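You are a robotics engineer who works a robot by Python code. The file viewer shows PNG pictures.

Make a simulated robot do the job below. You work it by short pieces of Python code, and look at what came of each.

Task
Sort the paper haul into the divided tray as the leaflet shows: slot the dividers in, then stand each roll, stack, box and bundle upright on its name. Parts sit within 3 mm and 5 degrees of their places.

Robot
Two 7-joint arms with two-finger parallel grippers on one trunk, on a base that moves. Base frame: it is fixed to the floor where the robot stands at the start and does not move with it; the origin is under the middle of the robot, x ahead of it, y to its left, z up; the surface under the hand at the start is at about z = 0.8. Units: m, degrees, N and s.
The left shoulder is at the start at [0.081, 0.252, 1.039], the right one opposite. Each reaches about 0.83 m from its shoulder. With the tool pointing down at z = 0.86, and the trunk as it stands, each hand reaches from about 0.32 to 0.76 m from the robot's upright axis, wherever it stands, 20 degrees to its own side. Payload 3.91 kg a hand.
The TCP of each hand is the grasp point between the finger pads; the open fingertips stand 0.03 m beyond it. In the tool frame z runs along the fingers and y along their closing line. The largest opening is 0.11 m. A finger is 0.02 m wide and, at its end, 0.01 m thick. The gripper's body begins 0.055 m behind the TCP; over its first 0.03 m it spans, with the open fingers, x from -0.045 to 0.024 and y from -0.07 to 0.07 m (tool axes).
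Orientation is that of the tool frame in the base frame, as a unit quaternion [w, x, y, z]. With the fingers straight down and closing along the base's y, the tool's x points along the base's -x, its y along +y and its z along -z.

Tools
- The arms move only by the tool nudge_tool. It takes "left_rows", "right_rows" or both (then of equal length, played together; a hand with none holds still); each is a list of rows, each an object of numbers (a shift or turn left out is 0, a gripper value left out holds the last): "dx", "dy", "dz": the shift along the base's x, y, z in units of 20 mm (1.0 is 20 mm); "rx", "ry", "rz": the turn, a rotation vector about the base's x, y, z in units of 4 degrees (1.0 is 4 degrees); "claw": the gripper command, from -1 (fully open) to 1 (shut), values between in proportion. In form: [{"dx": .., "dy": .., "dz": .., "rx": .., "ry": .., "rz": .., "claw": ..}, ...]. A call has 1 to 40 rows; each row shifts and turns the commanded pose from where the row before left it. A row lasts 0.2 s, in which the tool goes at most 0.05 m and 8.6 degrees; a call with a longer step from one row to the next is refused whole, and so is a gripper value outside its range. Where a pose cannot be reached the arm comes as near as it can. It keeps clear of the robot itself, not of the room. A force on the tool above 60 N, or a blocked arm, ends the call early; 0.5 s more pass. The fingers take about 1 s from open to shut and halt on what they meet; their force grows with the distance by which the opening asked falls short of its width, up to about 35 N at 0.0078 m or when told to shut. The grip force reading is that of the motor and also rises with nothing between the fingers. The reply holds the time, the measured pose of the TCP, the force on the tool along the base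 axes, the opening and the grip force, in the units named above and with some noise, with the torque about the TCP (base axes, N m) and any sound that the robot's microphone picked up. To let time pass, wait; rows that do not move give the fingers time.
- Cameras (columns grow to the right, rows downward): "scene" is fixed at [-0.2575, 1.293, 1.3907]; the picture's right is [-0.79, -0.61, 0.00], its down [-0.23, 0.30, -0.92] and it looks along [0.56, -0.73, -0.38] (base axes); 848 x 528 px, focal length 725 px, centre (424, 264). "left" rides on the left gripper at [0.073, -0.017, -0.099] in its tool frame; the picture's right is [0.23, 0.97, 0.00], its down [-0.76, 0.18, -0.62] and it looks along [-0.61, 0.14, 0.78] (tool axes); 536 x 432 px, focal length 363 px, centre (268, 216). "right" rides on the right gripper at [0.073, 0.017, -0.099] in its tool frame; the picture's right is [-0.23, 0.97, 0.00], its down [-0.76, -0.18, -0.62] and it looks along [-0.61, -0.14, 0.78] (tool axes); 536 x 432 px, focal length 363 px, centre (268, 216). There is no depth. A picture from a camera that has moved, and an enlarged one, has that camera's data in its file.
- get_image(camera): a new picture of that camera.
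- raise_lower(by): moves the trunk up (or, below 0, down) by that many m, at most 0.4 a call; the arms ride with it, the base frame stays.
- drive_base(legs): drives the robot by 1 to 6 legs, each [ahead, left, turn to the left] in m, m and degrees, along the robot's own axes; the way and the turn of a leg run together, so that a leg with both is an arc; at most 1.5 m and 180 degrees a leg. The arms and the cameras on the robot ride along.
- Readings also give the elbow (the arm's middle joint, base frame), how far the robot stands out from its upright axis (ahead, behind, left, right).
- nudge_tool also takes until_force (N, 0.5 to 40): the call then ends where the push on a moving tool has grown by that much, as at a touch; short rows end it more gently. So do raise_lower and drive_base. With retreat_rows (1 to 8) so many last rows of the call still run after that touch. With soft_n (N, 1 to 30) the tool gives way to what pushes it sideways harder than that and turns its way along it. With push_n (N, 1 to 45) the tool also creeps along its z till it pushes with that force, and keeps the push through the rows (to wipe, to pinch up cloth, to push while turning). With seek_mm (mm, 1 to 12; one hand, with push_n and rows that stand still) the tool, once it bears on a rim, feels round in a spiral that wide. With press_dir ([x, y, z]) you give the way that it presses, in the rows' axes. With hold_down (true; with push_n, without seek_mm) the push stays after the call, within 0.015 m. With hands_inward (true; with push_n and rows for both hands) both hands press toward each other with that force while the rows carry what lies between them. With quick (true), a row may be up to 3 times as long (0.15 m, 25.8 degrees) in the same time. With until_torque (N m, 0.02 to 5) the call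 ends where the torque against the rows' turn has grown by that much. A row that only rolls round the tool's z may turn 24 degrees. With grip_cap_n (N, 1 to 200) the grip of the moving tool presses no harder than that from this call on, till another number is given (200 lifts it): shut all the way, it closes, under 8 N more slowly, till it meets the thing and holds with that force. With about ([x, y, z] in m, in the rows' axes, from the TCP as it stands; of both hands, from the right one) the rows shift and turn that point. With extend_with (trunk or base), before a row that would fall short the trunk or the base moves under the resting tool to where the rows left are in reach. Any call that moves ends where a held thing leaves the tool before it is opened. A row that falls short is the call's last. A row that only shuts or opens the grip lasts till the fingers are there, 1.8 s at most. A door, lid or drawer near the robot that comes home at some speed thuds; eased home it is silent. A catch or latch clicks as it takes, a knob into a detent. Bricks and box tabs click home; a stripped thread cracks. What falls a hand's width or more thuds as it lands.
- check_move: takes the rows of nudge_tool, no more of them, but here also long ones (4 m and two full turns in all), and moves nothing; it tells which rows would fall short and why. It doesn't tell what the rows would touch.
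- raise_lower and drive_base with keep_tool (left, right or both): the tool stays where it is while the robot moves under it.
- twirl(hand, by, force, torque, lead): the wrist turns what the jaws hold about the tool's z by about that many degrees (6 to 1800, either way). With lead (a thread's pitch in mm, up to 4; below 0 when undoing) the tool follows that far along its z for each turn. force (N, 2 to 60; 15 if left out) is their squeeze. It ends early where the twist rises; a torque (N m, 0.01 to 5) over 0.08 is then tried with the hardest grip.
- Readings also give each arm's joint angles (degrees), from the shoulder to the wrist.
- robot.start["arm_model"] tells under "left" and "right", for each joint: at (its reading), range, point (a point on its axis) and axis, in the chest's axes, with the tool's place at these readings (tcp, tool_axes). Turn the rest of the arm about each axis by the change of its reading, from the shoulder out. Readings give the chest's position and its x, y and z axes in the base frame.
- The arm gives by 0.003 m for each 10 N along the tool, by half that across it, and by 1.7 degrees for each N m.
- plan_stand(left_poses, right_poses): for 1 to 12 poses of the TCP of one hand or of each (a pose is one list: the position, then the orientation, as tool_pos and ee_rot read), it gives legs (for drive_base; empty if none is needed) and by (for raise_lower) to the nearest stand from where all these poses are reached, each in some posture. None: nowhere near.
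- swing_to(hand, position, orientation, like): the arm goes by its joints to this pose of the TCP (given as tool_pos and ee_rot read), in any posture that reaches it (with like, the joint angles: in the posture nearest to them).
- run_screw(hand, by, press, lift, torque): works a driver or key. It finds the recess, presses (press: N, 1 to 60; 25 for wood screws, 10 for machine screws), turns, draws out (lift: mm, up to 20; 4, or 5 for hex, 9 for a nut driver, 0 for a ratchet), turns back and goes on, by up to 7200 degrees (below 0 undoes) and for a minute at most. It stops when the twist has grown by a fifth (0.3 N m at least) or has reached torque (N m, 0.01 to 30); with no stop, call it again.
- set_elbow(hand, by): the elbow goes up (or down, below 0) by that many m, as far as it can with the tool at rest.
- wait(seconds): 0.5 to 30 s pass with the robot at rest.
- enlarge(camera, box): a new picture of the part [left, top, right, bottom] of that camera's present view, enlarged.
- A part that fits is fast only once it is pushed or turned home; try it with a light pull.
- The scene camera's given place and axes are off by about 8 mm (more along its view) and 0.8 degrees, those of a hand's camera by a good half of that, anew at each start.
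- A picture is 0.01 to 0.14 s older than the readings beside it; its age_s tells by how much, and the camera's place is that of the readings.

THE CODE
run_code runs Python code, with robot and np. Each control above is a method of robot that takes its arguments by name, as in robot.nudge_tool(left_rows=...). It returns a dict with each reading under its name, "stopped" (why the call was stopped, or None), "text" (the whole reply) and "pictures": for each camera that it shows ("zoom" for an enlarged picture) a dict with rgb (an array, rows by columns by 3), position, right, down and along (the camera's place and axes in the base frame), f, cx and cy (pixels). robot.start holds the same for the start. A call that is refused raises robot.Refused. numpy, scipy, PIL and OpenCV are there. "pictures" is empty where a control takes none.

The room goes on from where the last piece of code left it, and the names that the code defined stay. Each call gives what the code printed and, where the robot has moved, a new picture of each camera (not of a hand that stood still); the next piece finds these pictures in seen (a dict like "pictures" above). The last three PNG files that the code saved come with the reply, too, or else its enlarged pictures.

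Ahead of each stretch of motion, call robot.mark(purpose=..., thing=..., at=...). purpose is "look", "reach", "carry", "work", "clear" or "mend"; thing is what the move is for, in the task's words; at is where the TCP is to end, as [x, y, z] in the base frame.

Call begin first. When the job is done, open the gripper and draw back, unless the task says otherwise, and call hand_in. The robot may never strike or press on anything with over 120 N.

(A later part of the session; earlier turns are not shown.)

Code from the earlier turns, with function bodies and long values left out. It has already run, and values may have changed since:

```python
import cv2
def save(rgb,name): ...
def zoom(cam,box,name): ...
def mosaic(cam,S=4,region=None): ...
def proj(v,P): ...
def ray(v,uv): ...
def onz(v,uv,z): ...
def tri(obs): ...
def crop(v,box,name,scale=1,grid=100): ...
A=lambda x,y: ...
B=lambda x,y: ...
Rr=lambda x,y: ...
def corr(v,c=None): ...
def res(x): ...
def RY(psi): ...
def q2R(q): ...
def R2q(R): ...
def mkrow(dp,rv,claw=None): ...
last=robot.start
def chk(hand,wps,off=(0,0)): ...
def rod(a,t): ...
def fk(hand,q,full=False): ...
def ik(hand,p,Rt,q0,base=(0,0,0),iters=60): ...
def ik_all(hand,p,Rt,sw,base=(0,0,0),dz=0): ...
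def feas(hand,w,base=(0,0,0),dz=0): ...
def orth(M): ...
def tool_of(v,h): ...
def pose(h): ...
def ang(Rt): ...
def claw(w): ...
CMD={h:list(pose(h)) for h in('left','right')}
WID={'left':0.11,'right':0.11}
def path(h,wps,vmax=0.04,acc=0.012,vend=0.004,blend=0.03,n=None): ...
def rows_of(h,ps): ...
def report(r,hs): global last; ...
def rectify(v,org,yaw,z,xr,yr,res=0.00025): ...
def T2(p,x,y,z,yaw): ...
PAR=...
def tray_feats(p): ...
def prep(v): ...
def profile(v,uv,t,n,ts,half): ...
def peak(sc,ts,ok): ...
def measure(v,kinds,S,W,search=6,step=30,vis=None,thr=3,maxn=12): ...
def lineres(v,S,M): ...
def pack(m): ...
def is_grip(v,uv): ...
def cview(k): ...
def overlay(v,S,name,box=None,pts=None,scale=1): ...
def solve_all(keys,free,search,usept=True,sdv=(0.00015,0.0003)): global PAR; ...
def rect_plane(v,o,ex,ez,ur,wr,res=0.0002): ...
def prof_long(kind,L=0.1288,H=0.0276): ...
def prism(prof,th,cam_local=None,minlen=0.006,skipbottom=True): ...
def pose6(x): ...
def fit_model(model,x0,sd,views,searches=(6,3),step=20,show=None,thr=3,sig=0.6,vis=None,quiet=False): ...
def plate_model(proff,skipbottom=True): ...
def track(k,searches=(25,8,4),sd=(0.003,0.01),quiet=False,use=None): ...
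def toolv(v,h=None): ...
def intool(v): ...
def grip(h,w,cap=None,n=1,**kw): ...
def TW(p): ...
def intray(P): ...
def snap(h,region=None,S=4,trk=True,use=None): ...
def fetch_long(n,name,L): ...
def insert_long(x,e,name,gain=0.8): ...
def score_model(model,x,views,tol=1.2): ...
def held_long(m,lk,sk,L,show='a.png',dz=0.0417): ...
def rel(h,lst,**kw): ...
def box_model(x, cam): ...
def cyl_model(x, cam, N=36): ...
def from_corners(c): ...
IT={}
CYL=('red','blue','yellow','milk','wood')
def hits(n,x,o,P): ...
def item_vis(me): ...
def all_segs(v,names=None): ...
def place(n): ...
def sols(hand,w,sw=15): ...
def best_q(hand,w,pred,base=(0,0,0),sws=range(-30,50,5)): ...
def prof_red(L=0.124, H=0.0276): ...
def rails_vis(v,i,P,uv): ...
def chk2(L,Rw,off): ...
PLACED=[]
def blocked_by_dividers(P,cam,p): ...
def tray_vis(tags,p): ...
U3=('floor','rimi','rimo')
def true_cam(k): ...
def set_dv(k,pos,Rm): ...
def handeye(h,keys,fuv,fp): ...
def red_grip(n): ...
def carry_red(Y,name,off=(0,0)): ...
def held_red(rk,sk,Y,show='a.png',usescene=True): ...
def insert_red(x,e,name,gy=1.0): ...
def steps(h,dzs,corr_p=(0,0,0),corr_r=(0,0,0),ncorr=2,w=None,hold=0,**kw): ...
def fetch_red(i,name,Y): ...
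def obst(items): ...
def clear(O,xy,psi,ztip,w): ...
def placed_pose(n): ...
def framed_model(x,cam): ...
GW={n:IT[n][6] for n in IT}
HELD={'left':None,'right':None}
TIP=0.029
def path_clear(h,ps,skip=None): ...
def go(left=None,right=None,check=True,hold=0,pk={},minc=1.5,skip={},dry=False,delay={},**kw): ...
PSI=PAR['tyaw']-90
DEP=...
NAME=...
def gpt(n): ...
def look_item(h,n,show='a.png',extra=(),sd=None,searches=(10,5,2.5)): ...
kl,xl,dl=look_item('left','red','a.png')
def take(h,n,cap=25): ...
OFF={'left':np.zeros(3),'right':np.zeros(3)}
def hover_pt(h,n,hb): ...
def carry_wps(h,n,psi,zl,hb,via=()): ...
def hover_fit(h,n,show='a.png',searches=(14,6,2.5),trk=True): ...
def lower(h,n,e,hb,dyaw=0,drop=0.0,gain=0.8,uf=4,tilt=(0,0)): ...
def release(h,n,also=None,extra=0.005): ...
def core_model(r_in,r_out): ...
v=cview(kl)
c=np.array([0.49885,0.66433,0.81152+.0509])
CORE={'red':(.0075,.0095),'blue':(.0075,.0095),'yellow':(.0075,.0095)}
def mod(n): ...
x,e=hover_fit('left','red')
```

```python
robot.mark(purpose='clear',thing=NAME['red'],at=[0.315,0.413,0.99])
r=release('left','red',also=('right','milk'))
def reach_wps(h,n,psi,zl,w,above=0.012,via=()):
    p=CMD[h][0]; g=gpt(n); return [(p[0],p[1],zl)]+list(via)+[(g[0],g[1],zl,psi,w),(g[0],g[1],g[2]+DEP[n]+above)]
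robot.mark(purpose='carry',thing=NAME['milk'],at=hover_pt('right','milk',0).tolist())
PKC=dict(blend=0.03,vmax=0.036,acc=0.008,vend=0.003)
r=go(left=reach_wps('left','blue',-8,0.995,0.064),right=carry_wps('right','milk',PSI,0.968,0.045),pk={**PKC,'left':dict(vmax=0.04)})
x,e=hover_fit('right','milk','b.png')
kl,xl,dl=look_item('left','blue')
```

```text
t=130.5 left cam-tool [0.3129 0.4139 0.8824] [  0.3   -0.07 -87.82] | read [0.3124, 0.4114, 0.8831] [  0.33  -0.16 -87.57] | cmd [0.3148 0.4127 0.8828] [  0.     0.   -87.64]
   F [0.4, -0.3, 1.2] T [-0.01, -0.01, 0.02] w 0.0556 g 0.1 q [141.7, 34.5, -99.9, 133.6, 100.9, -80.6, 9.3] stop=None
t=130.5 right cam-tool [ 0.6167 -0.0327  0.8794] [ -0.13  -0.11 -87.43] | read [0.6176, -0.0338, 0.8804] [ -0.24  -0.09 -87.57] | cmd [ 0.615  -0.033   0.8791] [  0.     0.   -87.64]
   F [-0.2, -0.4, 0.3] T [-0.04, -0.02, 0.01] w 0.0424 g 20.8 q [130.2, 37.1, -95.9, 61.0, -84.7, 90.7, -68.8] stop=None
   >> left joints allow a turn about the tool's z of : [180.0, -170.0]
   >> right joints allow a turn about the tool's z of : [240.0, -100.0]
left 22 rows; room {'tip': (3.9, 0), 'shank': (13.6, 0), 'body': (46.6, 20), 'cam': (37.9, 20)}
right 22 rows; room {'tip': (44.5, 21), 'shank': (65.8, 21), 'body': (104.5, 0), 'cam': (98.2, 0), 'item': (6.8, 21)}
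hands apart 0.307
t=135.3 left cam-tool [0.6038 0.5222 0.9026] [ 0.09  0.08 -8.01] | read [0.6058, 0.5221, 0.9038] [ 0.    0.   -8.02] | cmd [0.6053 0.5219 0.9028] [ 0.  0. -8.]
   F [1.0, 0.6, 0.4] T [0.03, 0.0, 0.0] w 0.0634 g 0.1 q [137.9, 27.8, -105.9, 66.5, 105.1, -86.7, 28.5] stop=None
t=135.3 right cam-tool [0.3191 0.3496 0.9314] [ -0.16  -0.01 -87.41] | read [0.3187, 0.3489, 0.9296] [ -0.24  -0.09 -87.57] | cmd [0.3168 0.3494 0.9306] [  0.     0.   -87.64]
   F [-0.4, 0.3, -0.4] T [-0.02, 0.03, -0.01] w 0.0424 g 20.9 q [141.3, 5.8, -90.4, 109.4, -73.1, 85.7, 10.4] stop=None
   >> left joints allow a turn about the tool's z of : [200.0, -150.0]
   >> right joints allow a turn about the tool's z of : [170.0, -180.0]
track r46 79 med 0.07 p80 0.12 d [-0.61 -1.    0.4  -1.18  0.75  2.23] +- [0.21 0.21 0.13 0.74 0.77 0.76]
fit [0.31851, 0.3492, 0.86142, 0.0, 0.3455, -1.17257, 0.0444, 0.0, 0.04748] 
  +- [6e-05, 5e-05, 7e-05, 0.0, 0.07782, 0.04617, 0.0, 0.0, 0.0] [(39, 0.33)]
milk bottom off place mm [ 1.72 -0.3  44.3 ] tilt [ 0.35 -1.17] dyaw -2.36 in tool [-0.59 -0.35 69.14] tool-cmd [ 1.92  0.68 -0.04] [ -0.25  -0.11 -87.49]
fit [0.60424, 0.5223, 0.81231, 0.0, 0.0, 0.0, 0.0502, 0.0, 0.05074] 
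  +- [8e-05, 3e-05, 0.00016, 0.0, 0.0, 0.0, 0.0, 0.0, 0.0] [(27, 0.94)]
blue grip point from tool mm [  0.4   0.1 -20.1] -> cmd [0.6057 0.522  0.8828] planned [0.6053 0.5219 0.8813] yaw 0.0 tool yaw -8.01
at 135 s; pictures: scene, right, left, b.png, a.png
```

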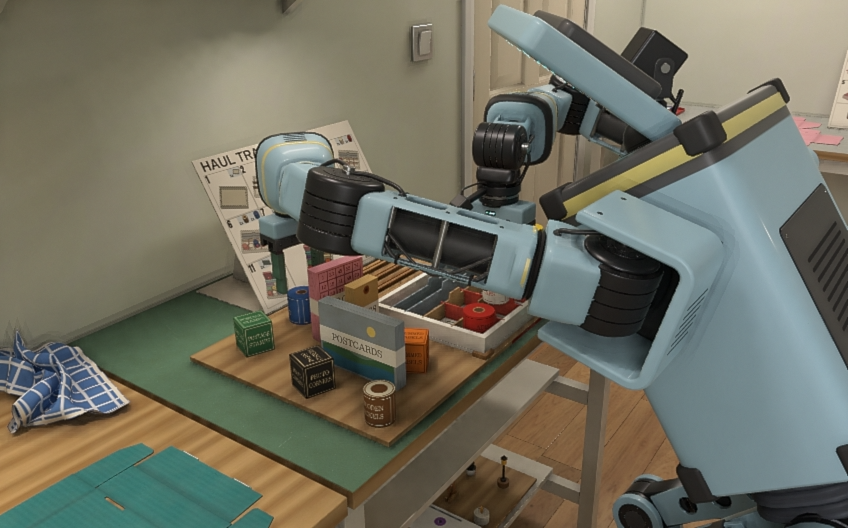

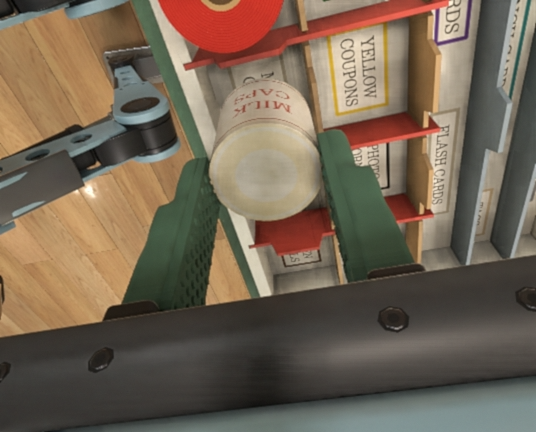

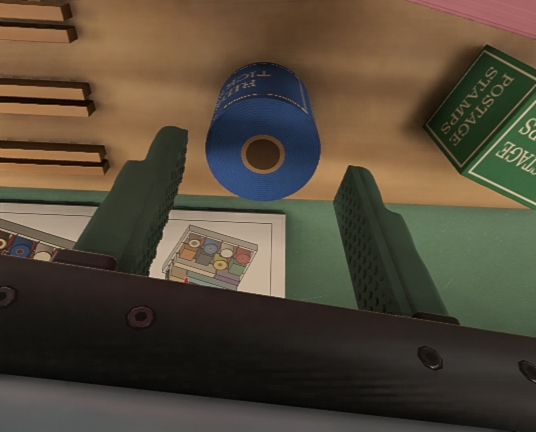

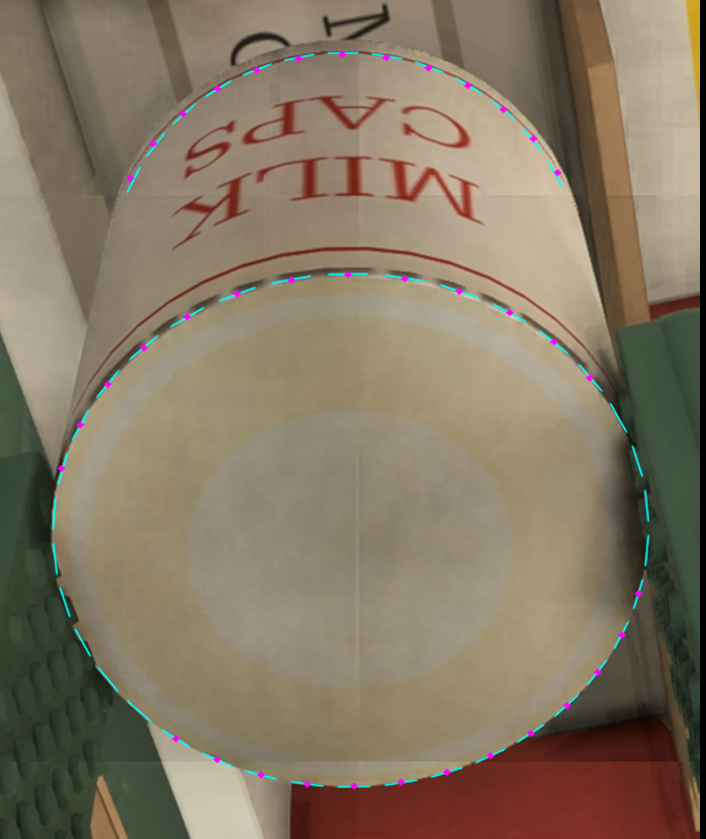

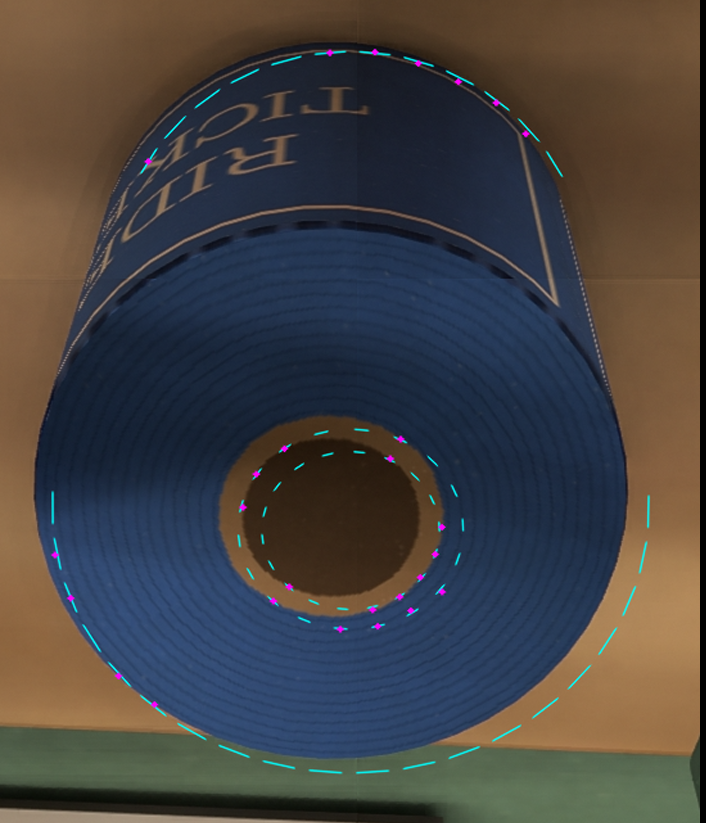

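```python
def grads(v):
    if 'gx' not in v:
        im=cv2.GaussianBlur(v['rgb'].astype(np.float32),(0,0),1.6); v['gx']=cv2.Sobel(im,cv2.CV_32F,1,0)/8; v['gy']=cv2.Sobel(im,cv2.CV_32F,0,1)/8
    return v['gx'],v['gy']
def coarse(model,x,v,rng=0.005,st=0.00025,yaws=(0,),zs=(0,),vis=None,cap=2.5):
    gx,gy=grads(v); Hh,Ww=gx.shape[:2]; best=(-1,None); o=np.arange(-rng,rng+1e-9,st); DX,DY=[a.ravel() for a in np.meshgrid(o,o)]
    for dyaw in yaws:
      for dz in zs:
        y=np.array(x,float).copy(); y[3]+=dyaw; y[2]+=dz; P=[];N=[]
        for i,seg in enumerate(model(y,v['position']).values()):
            if min((seg-v['position'])@v['along'])<0.02: continue
            a,b=proj(v,seg); L=np.linalg.norm(b-a); t=(b-a)/L; k=int(np.clip(L/25,1,20))
            for s in(np.arange(k)+.5)/k:
                Q=seg[0]+s*(seg[1]-seg[0]); uv=proj(v,Q)[0]
                if 15<uv[0]<Ww-15 and 15<uv[1]<Hh-15 and (vis(v,i,Q,uv) if vis else not is_grip(v,uv)): P.append(Q);N.append([-t[1],t[0]])
        P=np.array(P);N=np.array(N); Q=P[None]+np.stack([DX,DY,0*DX],1)[:,None]; uv=proj(v,Q.reshape(-1,3)).reshape(len(DX),-1,2)
        iu=np.clip(uv[...,0].astype(int),0,Ww-1); iv=np.clip(uv[...,1].astype(int),0,Hh-1)
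        g=np.linalg.norm(gx[iv,iu]*N[None,:,0,None]+gy[iv,iu]*N[None,:,1,None],axis=2); gt=np.linalg.norm(gx[iv,iu]*N[None,:,1,None]-gy[iv,iu]*N[None,:,0,None],axis=2)
        sc=np.clip(g-2*gt,0,cap).mean(1); j=int(np.argmax(sc))
        if sc[j]>best[0]: y[0]+=DX[j]; y[1]+=DY[j]; best=(sc[j],y)
    v.pop('gx');v.pop('gy'); return best[1],best[0]
def look_item(h,n,show='a.png',k=None):
    k=k or snap(h,trk=False); v=cview(k); p,Rt=toolv(v); x0=np.array(IT[n],float)
    x0,sc=coarse(mod(n),x0,v,0.006,yaws=(0,) if n in CYL else (-1,-.5,0,.5,1),zs=(-.001,0,.001),vis=item_vis(n))
    x=fit_model(mod(n),x0,[.001,.001,.001,0 if n in CYL else .5,0,0,0,0,0],[v],searches=(4,2.5),vis=item_vis(n),thr=1.2,show=show)
    d=np.array([x[0],x[1],x[2]+x[8]-DEP[n]+TIP])-p
    print(n,'score',round(sc,2),'grip point from tool mm',(d*1000).round(1),'-> cmd',CMD[h][0]+d,'planned',gpt(n),'yaw',round(x[3],2),'tool yaw',ang(Rt)[2].round(2)); return k,x,d
def hover_fit(h,n,show='a.png',trk=True,k=None,tilts=0.15):
    old=IT.pop(n); p0,Rt0=pose(h); a=ang(Rt0); guess=np.array(old,float).copy()
    guess[:3]=p0+[0,0,-TIP+DEP[n]-old[8]]; guess[3:6]=[0 if n in CYL else a[2]+90,0,0]; IT[n]=guess
    try:
        k=k or snap(h,use=U3,trk=trk); v=cview(k); p,Rt=toolv(v); a=ang(Rt); guess[:3]=p+Rt@[0,-0.0005 if h=='left' else 0,TIP-DEP[n]+old[8]]
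        if n not in CYL: guess[3]=a[2]+90
        vis0=item_vis(n)
        def vis(v,i,P,uv): return (not is_grip(v,uv)) and P[2]>PAR['tz']+0.03 and not any(hits(m,y,v['position'],P) for m,y in IT.items() if m!=n)
        g2,sc=coarse(mod(n),guess,v,0.004,zs=(-.001,0,.001),vis=vis)
        x=fit_model(mod(n),g2,[.001,.001,.001,0 if n in CYL else .3,tilts,tilts,0,0,0],[v],searches=(4,2.5),vis=vis,thr=1.2,show=show)
    finally: IT[n]=old
    e=intray(x[:3])-intray(place(n)); top=intray(x[:3]+pose6(x)[0][:,2]*x[8])-intray(place(n))
    print(n,'score',round(sc,2),'bottom off mm',(e*1000).round(2),'top',(top[:2]*1000).round(2),'tilt',x[4:6].round(2),'dyaw',round((x[3]-PAR['tyaw']+45)%90-45,2),'in tool',(Rt.T@(x[:3]-p)*1000).round(2),'tool-cmd',((p-CMD[h][0])*1000).round(2),a.round(2))
    return x,e
kl,xl,dl=look_item('left','blue',k=kl)
r=lower('right','milk',np.array([.0018,.0005,0]),0.0448,drop=0.003,gain=0.6)
x,e=hover_fit('right','milk','b.png')
```

```text
fit [0.60394, 0.52059, 0.81074, 0.0, 0.0, 0.0, 0.0502, 0.0, 0.05074] 
  +- [5e-05, 2e-05, 8e-05, 0.0, 0.0, 0.0, 0.0, 0.0, 0.0] [(66, 0.52)]
blue score 2.5 grip point from tool mm [  0.1  -1.6 -21.6] -> cmd [0.6054 0.5203 0.8812] planned [0.6053 0.5219 0.8813] yaw 0.0 tool yaw -8.01
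t=138.1 right cam-tool [0.3183 0.3499 0.8876] [ -0.07   0.05 -87.41] | read [0.3186, 0.3486, 0.8881] [ -0.24  -0.09 -87.57] | cmd [0.3157 0.3491 0.8888] [  0.     0.   -87.64]
   F [0.4, -0.5, -0.1] T [-0.02, 0.03, 0.02] w 0.0424 g 21.5 q [137.6, 5.4, -94.3, 111.2, -78.0, 82.6, 12.0] stop=None
   >> right joints allow a turn about the tool's z of : [170.0, -180.0]
went down 0.0415 of 0.0418
track r48 69 med 0.06 p80 0.14 d [-0.85  0.75 -0.58 -3.24  1.72  3.3 ] +- [0.15 0.16 0.1  0.73 0.69 0.62]
fit [0.31757, 0.34978, 0.82045, 0.0, 0.24033, -0.20535, 0.0444, 0.0, 0.04748] 
  +- [9e-05, 0.00017, 0.00013, 0.0, 0.10839, 0.12235, 0.0, 0.0, 0.0] [(27, 0.4)]
milk score 2.48 bottom off mm [0.81 0.31 3.34] top [1.02 0.47] tilt [ 0.24 -0.21] dyaw -2.36 in tool [ 0.66 -0.12 68.32] tool-cmd [ 1.89  0.37 -0.02] [ -0.29  -0.1  -87.5 ]
at 138 s; pictures: scene, right, a.png, b.png
```

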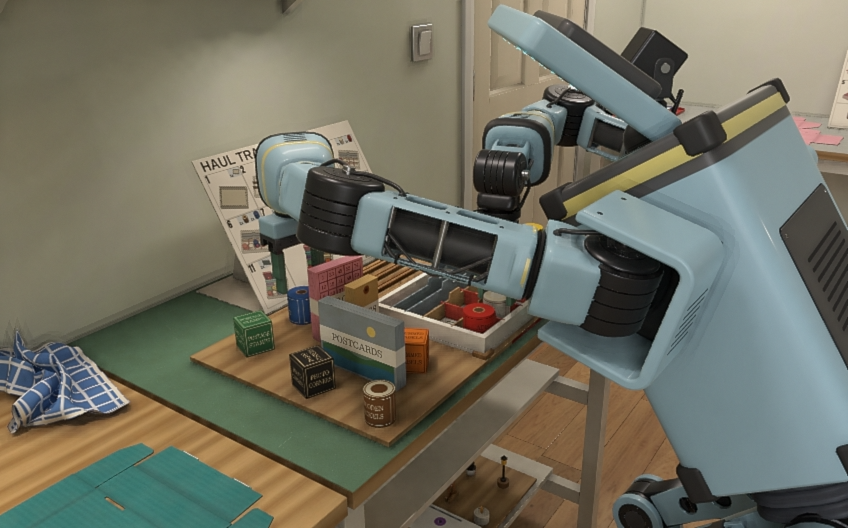

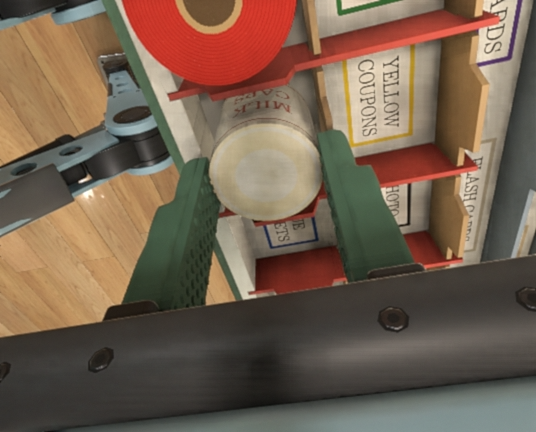

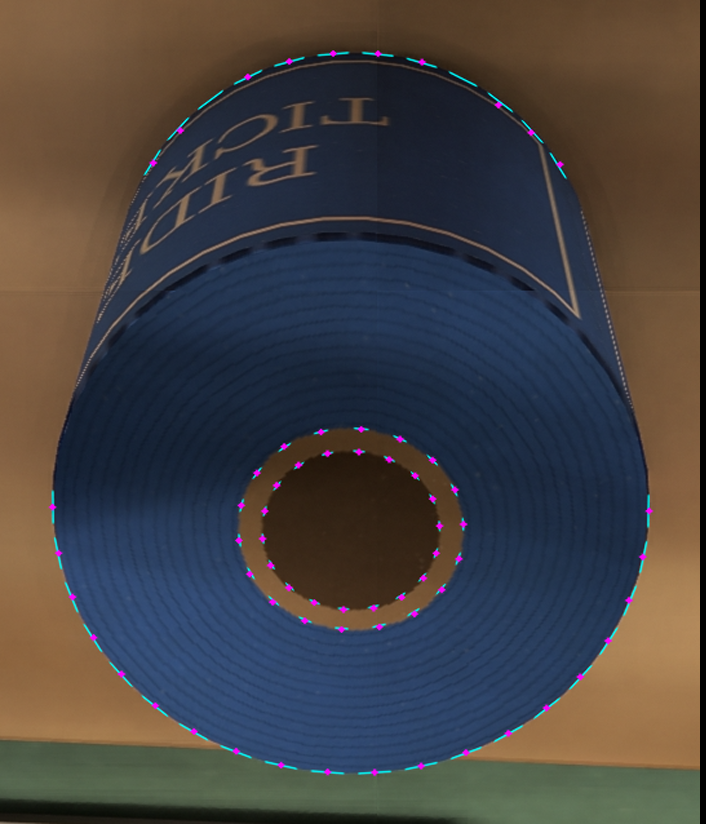

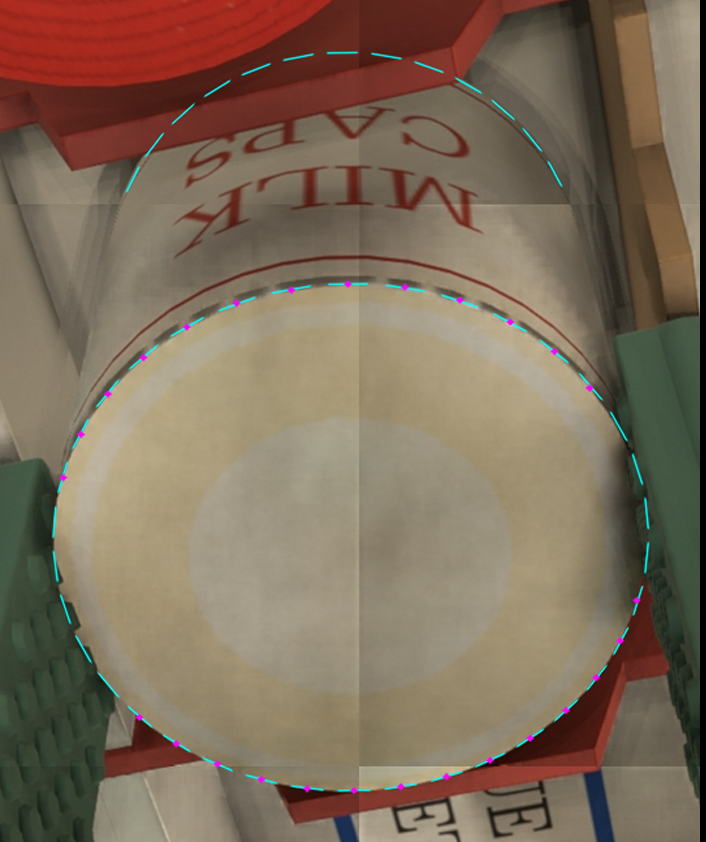

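```python
gl=CMD['left'][0]+dl*[1,0.6,1]; p=CMD['right'][0]
r=go(left=[(*gl,)],right=[(p[0]-0.0005,p[1]-0.0002,p[2]-0.0019)],pk=dict(vmax=0.012,acc=0.006,vend=0.002),minc=0,hold=1)
robot.mark(purpose='clear',thing=NAME['milk'],at=[0.316,0.349,0.96])
r=release('right','milk',also=('left','blue'))
robot.mark(purpose='carry',thing=NAME['blue'],at=hover_pt('left','blue',0).tolist())
p=CMD['left'][0]; t=hover_pt('left','blue',0.046)
LW=[(p[0],p[1],0.975),(0.565,0.40,0.975),(t[0],t[1],0.965,PSI),(*t,)]
go(left=LW,right=reach_wps('right','yellow',PAR['tyaw'],0.965,0.062),pk={**PKC,'right':dict(vmax=0.04)},dry=True)
```

```text
left 5 rows; room {'tip': (6.3, 3), 'shank': (15.7, 3), 'body': (41.9, 3), 'cam': (16.3, 3)}
right 5 rows; room {'tip': (0.8, 0), 'shank': (24.8, 0), 'body': (73.5, 0), 'cam': (89.9, 0), 'item': (4.5, 0)}
hands apart 0.337
t=139.3 left cam-tool [0.604  0.5213 0.8811] [ 0.    0.14 -8.04] | read [0.6038, 0.5205, 0.8818] [ 0.    0.   -8.02] | cmd [0.6054 0.5209 0.8812] [ 0.  0. -8.]
   F [-0.2, 0.4, -0.5] T [0.0, -0.01, -0.01] w 0.0634 g 0.1 q [137.2, 27.8, -108.4, 67.6, 105.7, -83.7, 29.0] stop=None
t=139.3 right cam-tool [0.3174 0.3484 0.8872] [ -0.13  -0.01 -87.44] | read [0.3169, 0.3482, 0.8882] [ -0.24  -0.09 -87.57] | cmd [0.3152 0.3489 0.8869] [  0.     0.   -87.64]
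   F [0.1, -0.6, 0.1] T [0.02, -0.01, -0.02] w 0.0424 g 21.0 q [138.0, 5.3, -94.7, 111.4, -77.9, 82.0, 12.1] stop=None
   >> left joints allow a turn about the tool's z of : [200.0, -150.0]
   >> right joints allow a turn about the tool's z of : [170.0, -180.0]
t=140.0 right cam-tool [0.3174 0.3484 0.8872] [ -0.13  -0.   -87.45] | read [0.3169, 0.3482, 0.8882] [ -0.24  -0.09 -87.57] | cmd [0.3152 0.3489 0.8869] [  0.     0.   -87.64]
   F [-0.4, 0.1, 0.1] T [0.02, 0.01, 0.02] w 0.0494 g 0.0 q [138.0, 5.4, -94.7, 111.4, -77.9, 82.0, 12.1] stop=None
t=140.0 left cam-tool [0.6041 0.5212 0.881 ] [-0.01  0.13 -8.05] | read [0.6039, 0.5205, 0.8818] [ 0.    0.   -8.02] | cmd [0.6054 0.5209 0.8812] [ 0.  0. -8.]
   F [0.8, 0.2, -0.1] T [0.01, -0.01, 0.01] w 0.0488 g 15.7 q [137.2, 27.8, -108.4, 67.6, 105.6, -83.7, 29.0] stop=None
   >> left joints allow a turn about the tool's z of : [200.0, -150.0]
   >> right joints allow a turn about the tool's z of : [170.0, -180.0]
left 23 rows; room {'tip': (43.2, 7), 'shank': (51.2, 0), 'body': (42.0, 0), 'cam': (19.6, 0), 'item': (6.2, 22)}
right 23 rows; room {'tip': (1.9, 0), 'shank': (20.8, 0), 'body': (76.9, 0), 'cam': (83.4, 19)}
hands apart 0.244
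at 140 s; pictures: scene, right, left
```

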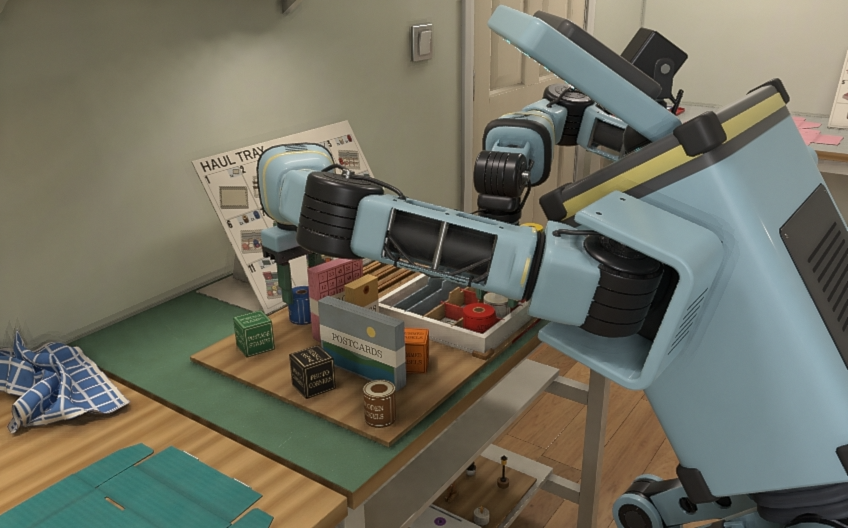

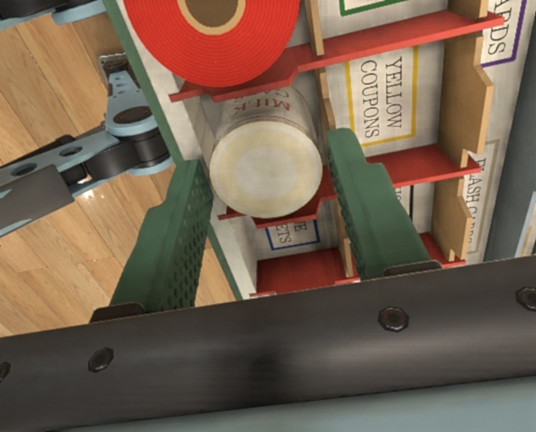

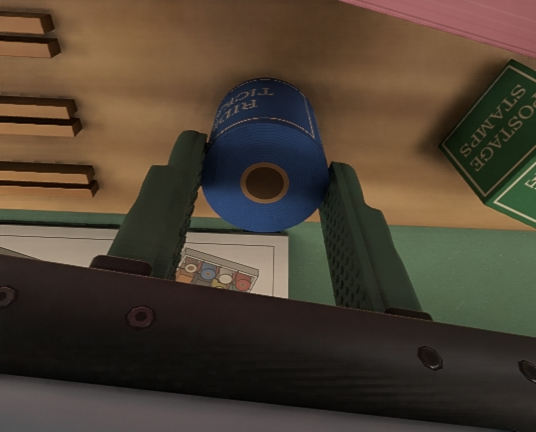

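```python
r=go(left=LW,right=reach_wps('right','yellow',PAR['tyaw'],0.965,0.062),pk={**PKC,'right':dict(vmax=0.04)})
x,e=hover_fit('left','blue','b.png')
kr,xr,dr=look_item('right','yellow')
```

```text
left 23 rows; room {'tip': (43.2, 7), 'shank': (51.2, 0), 'body': (42.0, 0), 'cam': (19.6, 0), 'item': (6.2, 22)}
right 23 rows; room {'tip': (1.9, 0), 'shank': (20.8, 0), 'body': (76.9, 0), 'cam': (83.4, 19)}
hands apart 0.244
t=144.9 left cam-tool [0.3168 0.2872 0.9334] [  0.01  -0.14 -87.62] | read [0.3184, 0.2859, 0.9338] [ -0.08  -0.24 -87.73] | cmd [0.3193 0.287  0.9334] [  0.     0.   -87.64]
   F [0.5, -0.6, -1.1] T [0.0, 0.03, 0.01] w 0.0485 g 20.1 q [144.4, 12.0, -92.1, 115.3, 108.9, -83.6, 14.3] stop=None
t=144.9 right cam-tool [0.4459 0.0122 0.9076] [ 0.09 -0.06  2.32] | read [0.4463, 0.0107, 0.9064] [ 0.12 -0.11  2.29] | cmd [0.4439 0.0128 0.9059] [0.   0.   2.36]
   F [-0.2, -0.1, -0.2] T [0.01, -0.01, -0.03] w 0.0624 g 0.0 q [126.8, 57.6, -82.4, 111.4, -84.9, 98.6, -128.1] stop=None
   >> left joints allow a turn about the tool's z of : [190.0, -170.0]
   >> right joints allow a turn about the tool's z of : [300.0, -40.0]
track l49 77 med 0.14 p80 0.29 d [ 1.5   0.35 -0.22 -2.57 -0.94  1.78] +- [0.19 0.24 0.11 0.9  0.76 0.53]
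fit [0.31805, 0.28596, 0.86377, 0.0, -0.26534, -0.02274, 0.0502, 0.0, 0.05074] 
  +- [5e-05, 5e-05, 7e-05, 0.0, 0.06076, 0.04761, 0.0, 0.0, 0.0] [(62, 0.46)]
blue score 2.47 bottom off mm [-1.34 -0.94 46.65] top [-1.58 -0.91] tilt [-0.27 -0.02] dyaw -2.36 in tool [-1.05 -0.45 70.26] tool-cmd [-1.15  0.23  0.67] [ -0.13  -0.2  -87.73]
fit [0.44387, 0.01292, 0.81249, 0.0, 0.0, 0.0, 0.0479, 0.0, 0.05382] 
  +- [4e-05, 2e-05, 8e-05, 0.0, 0.0, 0.0, 0.0, 0.0, 0.0] [(66, 0.33)]
yellow score 2.48 grip point from tool mm [ -2.1   0.7 -28.2] -> cmd [0.4419 0.0135 0.8777] planned [0.4439 0.0128 0.8779] yaw 0.0 tool yaw 2.32
at 145 s; pictures: scene, right, left, b.png, a.png
```

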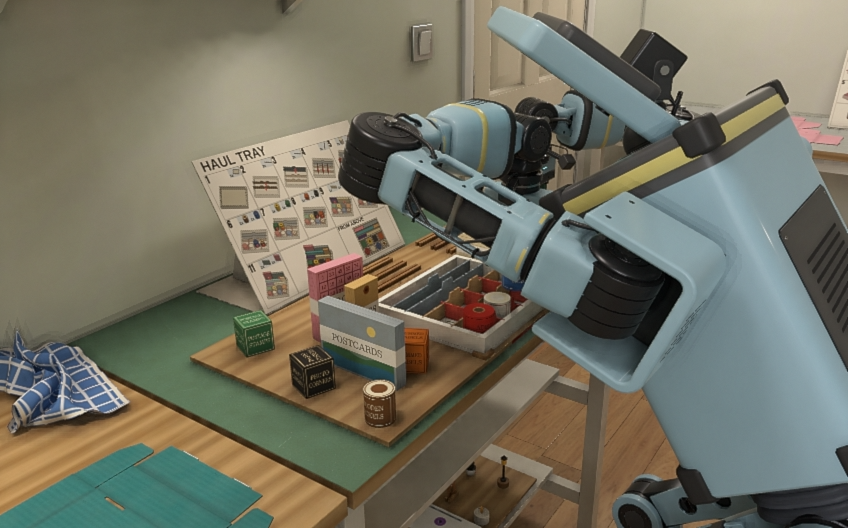

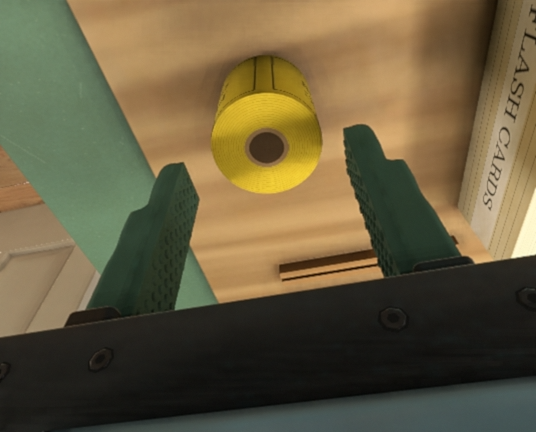

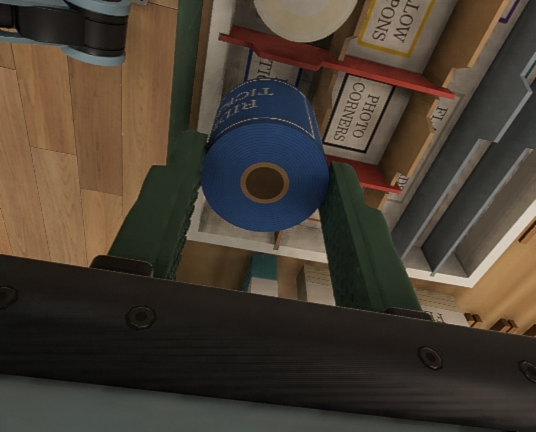

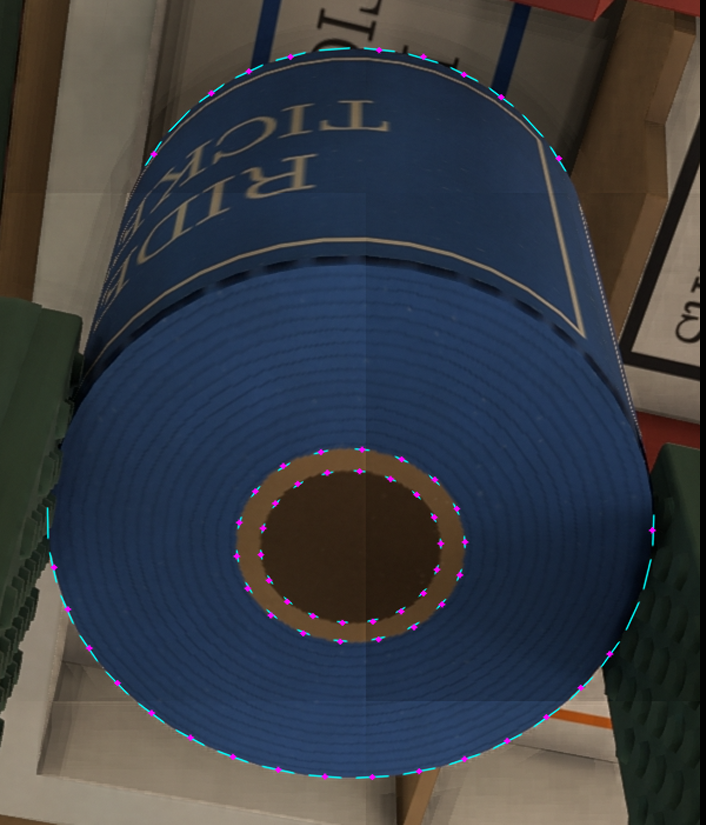

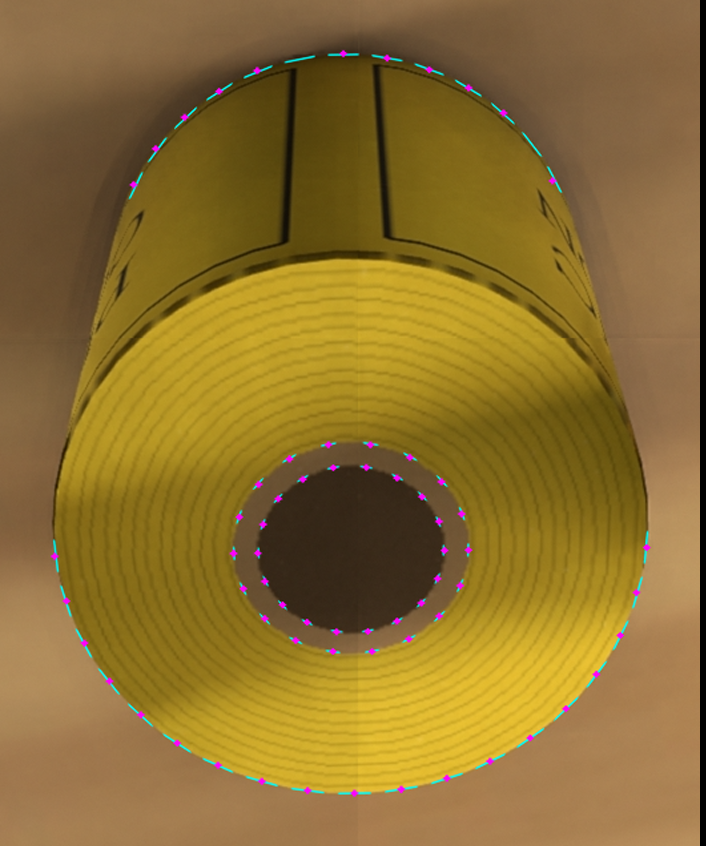

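```python
r=lower('left','blue',e,0.0462,gain=1.0)
x,e=hover_fit('left','blue','b.png')
```

```text
t=148.1 left cam-tool [0.32   0.2891 0.8869] [  0.   -0.3 -87.6] | read [0.3211, 0.2875, 0.8884] [ -0.08  -0.08 -87.73] | cmd [0.3207 0.2879 0.8857] [  0.     0.   -87.64]
   F [0.6, 0.1, 2.4] T [-0.02, 0.02, -0.01] w 0.0485 g 20.7 q [140.3, 11.6, -96.8, 117.0, 102.8, -79.8, 15.7] stop=None
   >> left joints allow a turn about the tool's z of : [190.0, -170.0]
went down 0.0454 of 0.0462
track l51 59 med 0.06 p80 0.15 d [ 0.79  0.42 -0.14 -1.65 -3.55  0.43] +- [0.13 0.19 0.08 0.8  0.62 0.55]
fit [0.3201, 0.28765, 0.81727, 0.0, -0.12496, 0.00401, 0.0502, 0.0, 0.05074] 
  +- [9e-05, 0.00016, 0.00013, 0.0, 0.10276, 0.10829, 0.0, 0.0, 0.0] [(53, 0.5)]
blue score 2.5 bottom off mm [0.78 0.67 0.15] top [0.67 0.67] tilt [-0.12  0.  ] dyaw -2.36 in tool [-0.94 -0.57 70.14] tool-cmd [-0.25  0.83  1.74] [ -0.13  -0.19 -87.75]
at 148 s; pictures: scene, left, b.png
```

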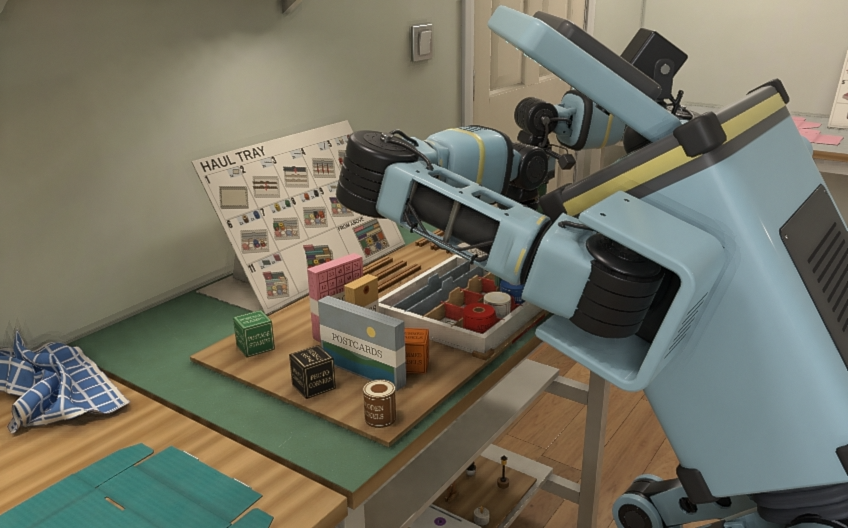

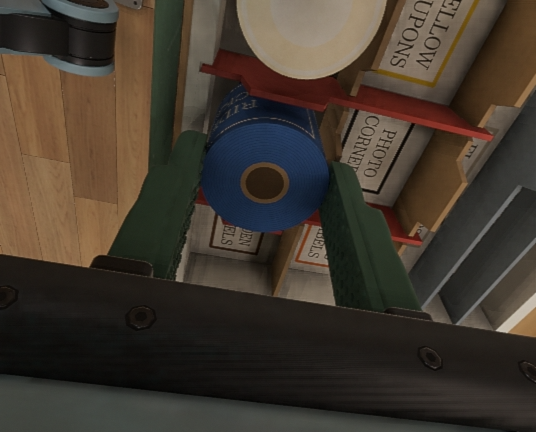

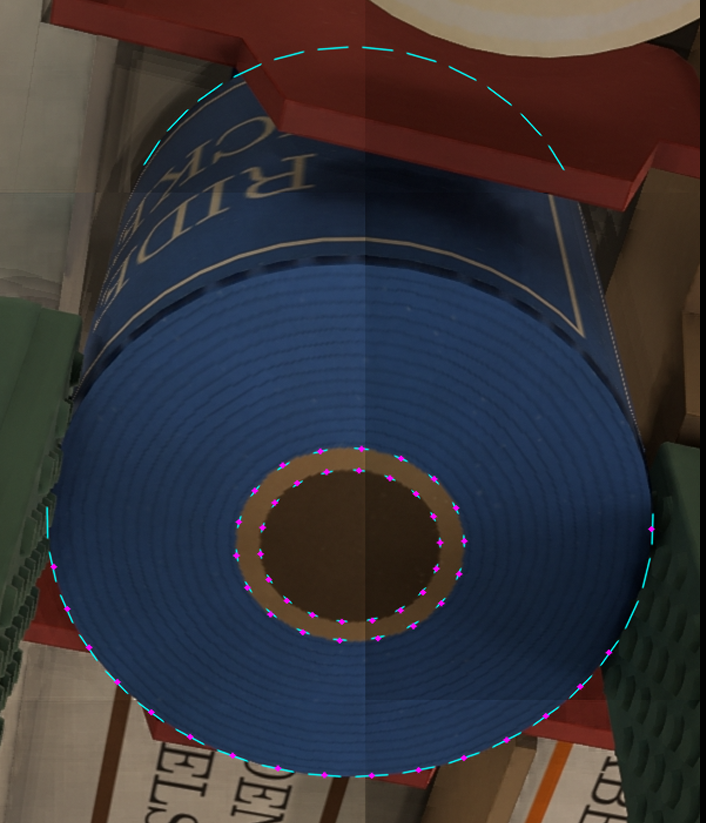

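```python
def release(h,n,also=None,extra=0.005,dz=None):
    if dz is None: dz=float(np.clip(last[h+'_wrist_force'][2]*0.0006,0,0.002)) if last[h+'_wrist_force'][2]>1.2 else 0.
    rows={h+'_rows':[{'claw':claw(GW[n]+extra),'dz':dz/.02}]}; WID[h]=GW[n]+extra; kw={}; CMD[h][0]=CMD[h][0]+[0,0,dz]
    if also: rows[also[0]+'_rows']=[{'claw':1.0}]; WID[also[0]]=0; kw=dict(grip_cap_n=25)
    for k in rows: rows[k]+=[{'dx':0.}]*(2 if dz else 0)
    r=robot.nudge_tool(**rows,**kw); report(r,[h]+([also[0]] if also else []))
    HELD[h]=None; IT[n]=placed_pose(n); PLACED.append(n)
    assert r[h+'_width']>GW[n]+0.002
    if also:
        assert abs(r[also[0]+'_width']-GW[also[1]])<0.004; HELD[also[0]]=(also[1],DEP[also[1]])
    return r
robot.mark(purpose='clear',thing=NAME['blue'],at=[0.32,0.288,0.97])
r=release('left','blue')
robot.mark(purpose='reach',thing=NAME['wood'],at=gpt('wood').tolist())
r=go(left=reach_wps('left','wood',PSI,0.972,0.056),pk={**PKC,'vmax':0.04},minc=0.5)
kl,xl,dl=look_item('left','wood')
```

```text
t=148.8 left cam-tool [0.319  0.2902 0.8876] [  0.04  -0.16 -87.59] | read [0.3198, 0.2884, 0.8881] [  0.    -0.16 -87.73] | cmd [0.3207 0.2879 0.8871] [  0.     0.   -87.64]
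   F [0.1, -0.4, -0.3] T [0.01, 0.02, -0.01] w 0.0555 g 0.0 q [140.3, 11.7, -96.8, 117.2, 102.8, -79.8, 15.8] stop=None
   >> left joints allow a turn about the tool's z of : [190.0, -170.0]
left 19 rows; room {'tip': (3.1, 0), 'shank': (17.8, 0), 'body': (43.9, 18), 'cam': (86.6, 18)}
t=152.9 left cam-tool [0.298  0.6718 0.9021] [ -0.13  -0.12 -87.61] | read [0.2996, 0.6719, 0.9023] [  0.    -0.16 -87.73] | cmd [0.2994 0.6726 0.9002] [  0.     0.   -87.64]
   F [-1.0, -0.1, 0.4] T [0.02, -0.03, -0.01] w 0.0555 g 0.1 q [134.7, 88.6, -88.8, 137.5, 99.1, -97.8, -38.0] stop=None
   >> left joints allow a turn about the tool's z of : [130.0, -210.0]
fit [0.29915, 0.67103, 0.81087, 0.0, 0.0, 0.0, 0.0423, 0.0, 0.04809] 
  +- [2e-05, 4e-05, 7e-05, 0.0, 0.0, 0.0, 0.0, 0.0, 0.0] [(48, 0.11)]
wood score 2.5 grip point from tool mm [  1.1  -0.7 -28.1] -> cmd [0.3005 0.6719 0.872 ] planned [0.2994 0.6726 0.8742] yaw 0.0 tool yaw -87.61
at 153 s; pictures: scene, left, a.png
```

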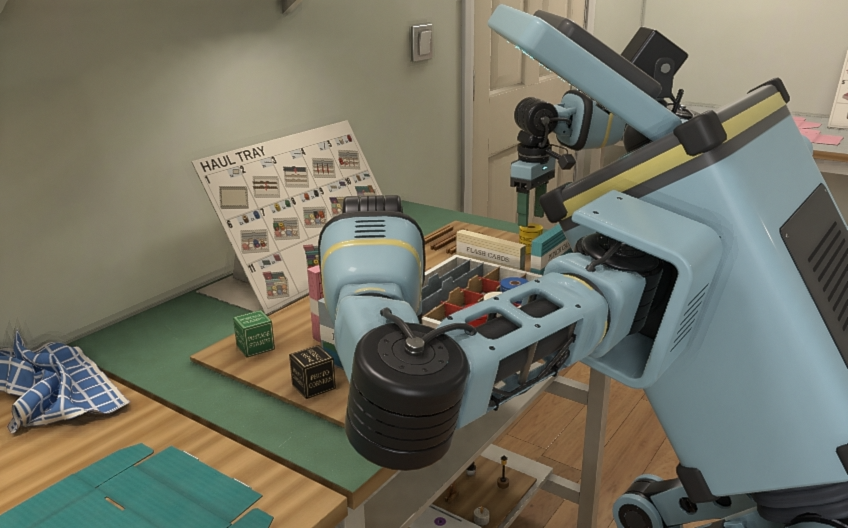

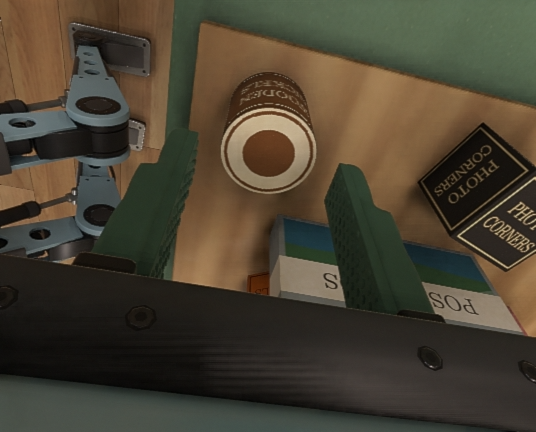

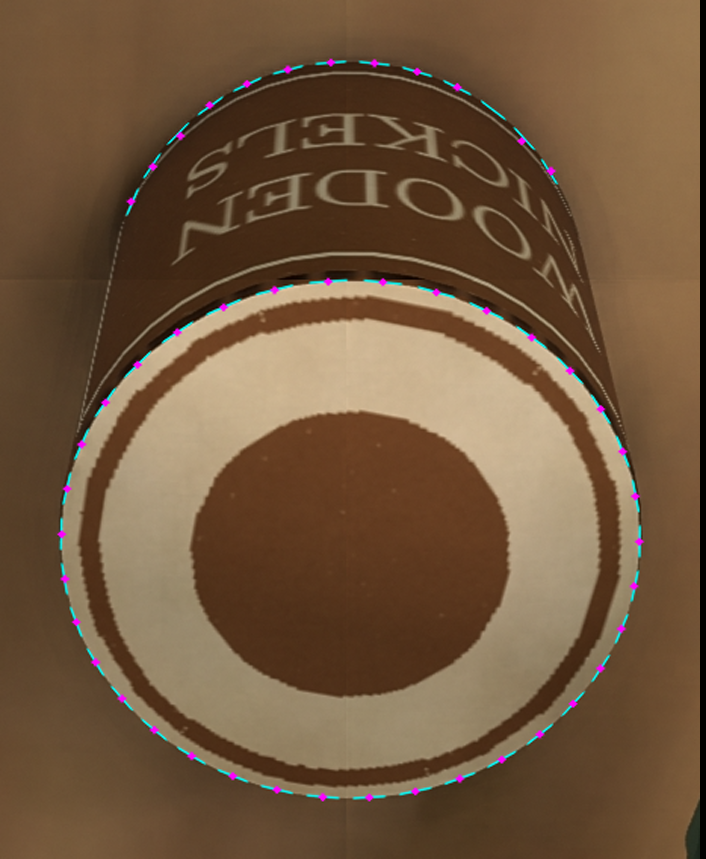

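```python
PKD=dict(vmax=0.014,acc=0.007,vend=0.002)
def descend(h,n,d,psi=None,mix=0.7):
    g=(CMD[h][0]+d)*mix+gpt(n)*(1-mix); robot.mark(purpose='reach',thing=NAME[n],at=g.tolist())
    return go(**{h:[(*g,psi)]},pk=PKD,minc=1.5)
r=descend('left','wood',dl); take('left','wood')
robot.mark(purpose='carry',thing=NAME['wood'],at=hover_pt('left','wood',0).tolist())
p=CMD['left'][0]; t=hover_pt('left','wood',0.045)
r=go(left=[(p[0],p[1],1.0),(0.305,0.52,1.0),(t[0],t[1],0.96,PSI),(*t,)],pk=PKC)
x,e=hover_fit('left','wood','b.png')
```

```text
left 4 rows; room {'tip': (6.9, 3), 'shank': (10.9, 3), 'body': (23.8, 3), 'cam': (71.8, 3)}
t=154.0 left cam-tool [0.2989 0.6739 0.8728] [  0.01  -0.13 -87.65] | read [0.299, 0.6721, 0.8738] [  0.    -0.16 -87.73] | cmd [0.3001 0.6721 0.8727] [  0.     0.   -87.64]
   F [-0.7, 0.4, 0.3] T [-0.02, -0.03, 0.01] w 0.0555 g 0.1 q [130.8, 89.1, -91.1, 138.0, 94.4, -93.7, -38.5] stop=None
   >> left joints allow a turn about the tool's z of : [130.0, -210.0]
t=155.2 left cam-tool [0.2988 0.6739 0.8726] [  0.02  -0.14 -87.65] | read [0.2989, 0.6721, 0.8737] [  0.    -0.16 -87.73] | cmd [0.3001 0.6721 0.8727] [  0.     0.   -87.64]
   F [-1.0, -0.2, 0.0] T [0.0, -0.04, 0.0] w 0.0406 g 20.8 q [130.8, 89.1, -91.1, 138.1, 94.4, -93.7, -38.5] stop=None
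   >> left joints allow a turn about the tool's z of : [130.0, -210.0]
left 22 rows; room {'tip': (43.0, 21), 'shank': (55.2, 0), 'body': (25.4, 0), 'cam': (73.1, 0), 'item': (10.4, 21)}
t=160.0 left cam-tool [0.3218 0.2245 0.925 ] [  0.03  -0.14 -87.55] | read [0.3217, 0.2222, 0.9261] [ -0.08  -0.08 -87.73] | cmd [0.3219 0.2238 0.9252] [  0.     0.   -87.64]
   F [-0.6, -0.2, -0.8] T [0.01, 0.02, -0.01] w 0.0406 g 21.0 q [143.5, 1.1, -93.2, 104.7, 108.3, -82.5, 14.2] stop=None
   >> left joints allow a turn about the tool's z of : [190.0, -170.0]
track l53 74 med 0.15 p80 0.23 d [ 0.35 -0.05 -0.07 -0.94 -2.57  1.76] +- [0.36 0.36 0.21 1.52 1.58 0.77]
fit [0.32135, 0.22361, 0.86272, 0.0, 0.07957, 0.10493, 0.0423, 0.0, 0.04809] 
  +- [4e-05, 5e-05, 6e-05, 0.0, 0.05864, 0.04104, 0.0, 0.0, 0.0] [(42, 0.11)]
wood score 2.08 bottom off mm [-0.6  -0.18 45.6 ] top [-0.54 -0.27] tilt [0.08 0.1 ] dyaw -2.36 in tool [-0.87 -0.58 62.39] tool-cmd [-0.16  0.73 -0.09] [ -0.04  -0.1  -87.72]
at 160 s; pictures: scene, left, b.png
```

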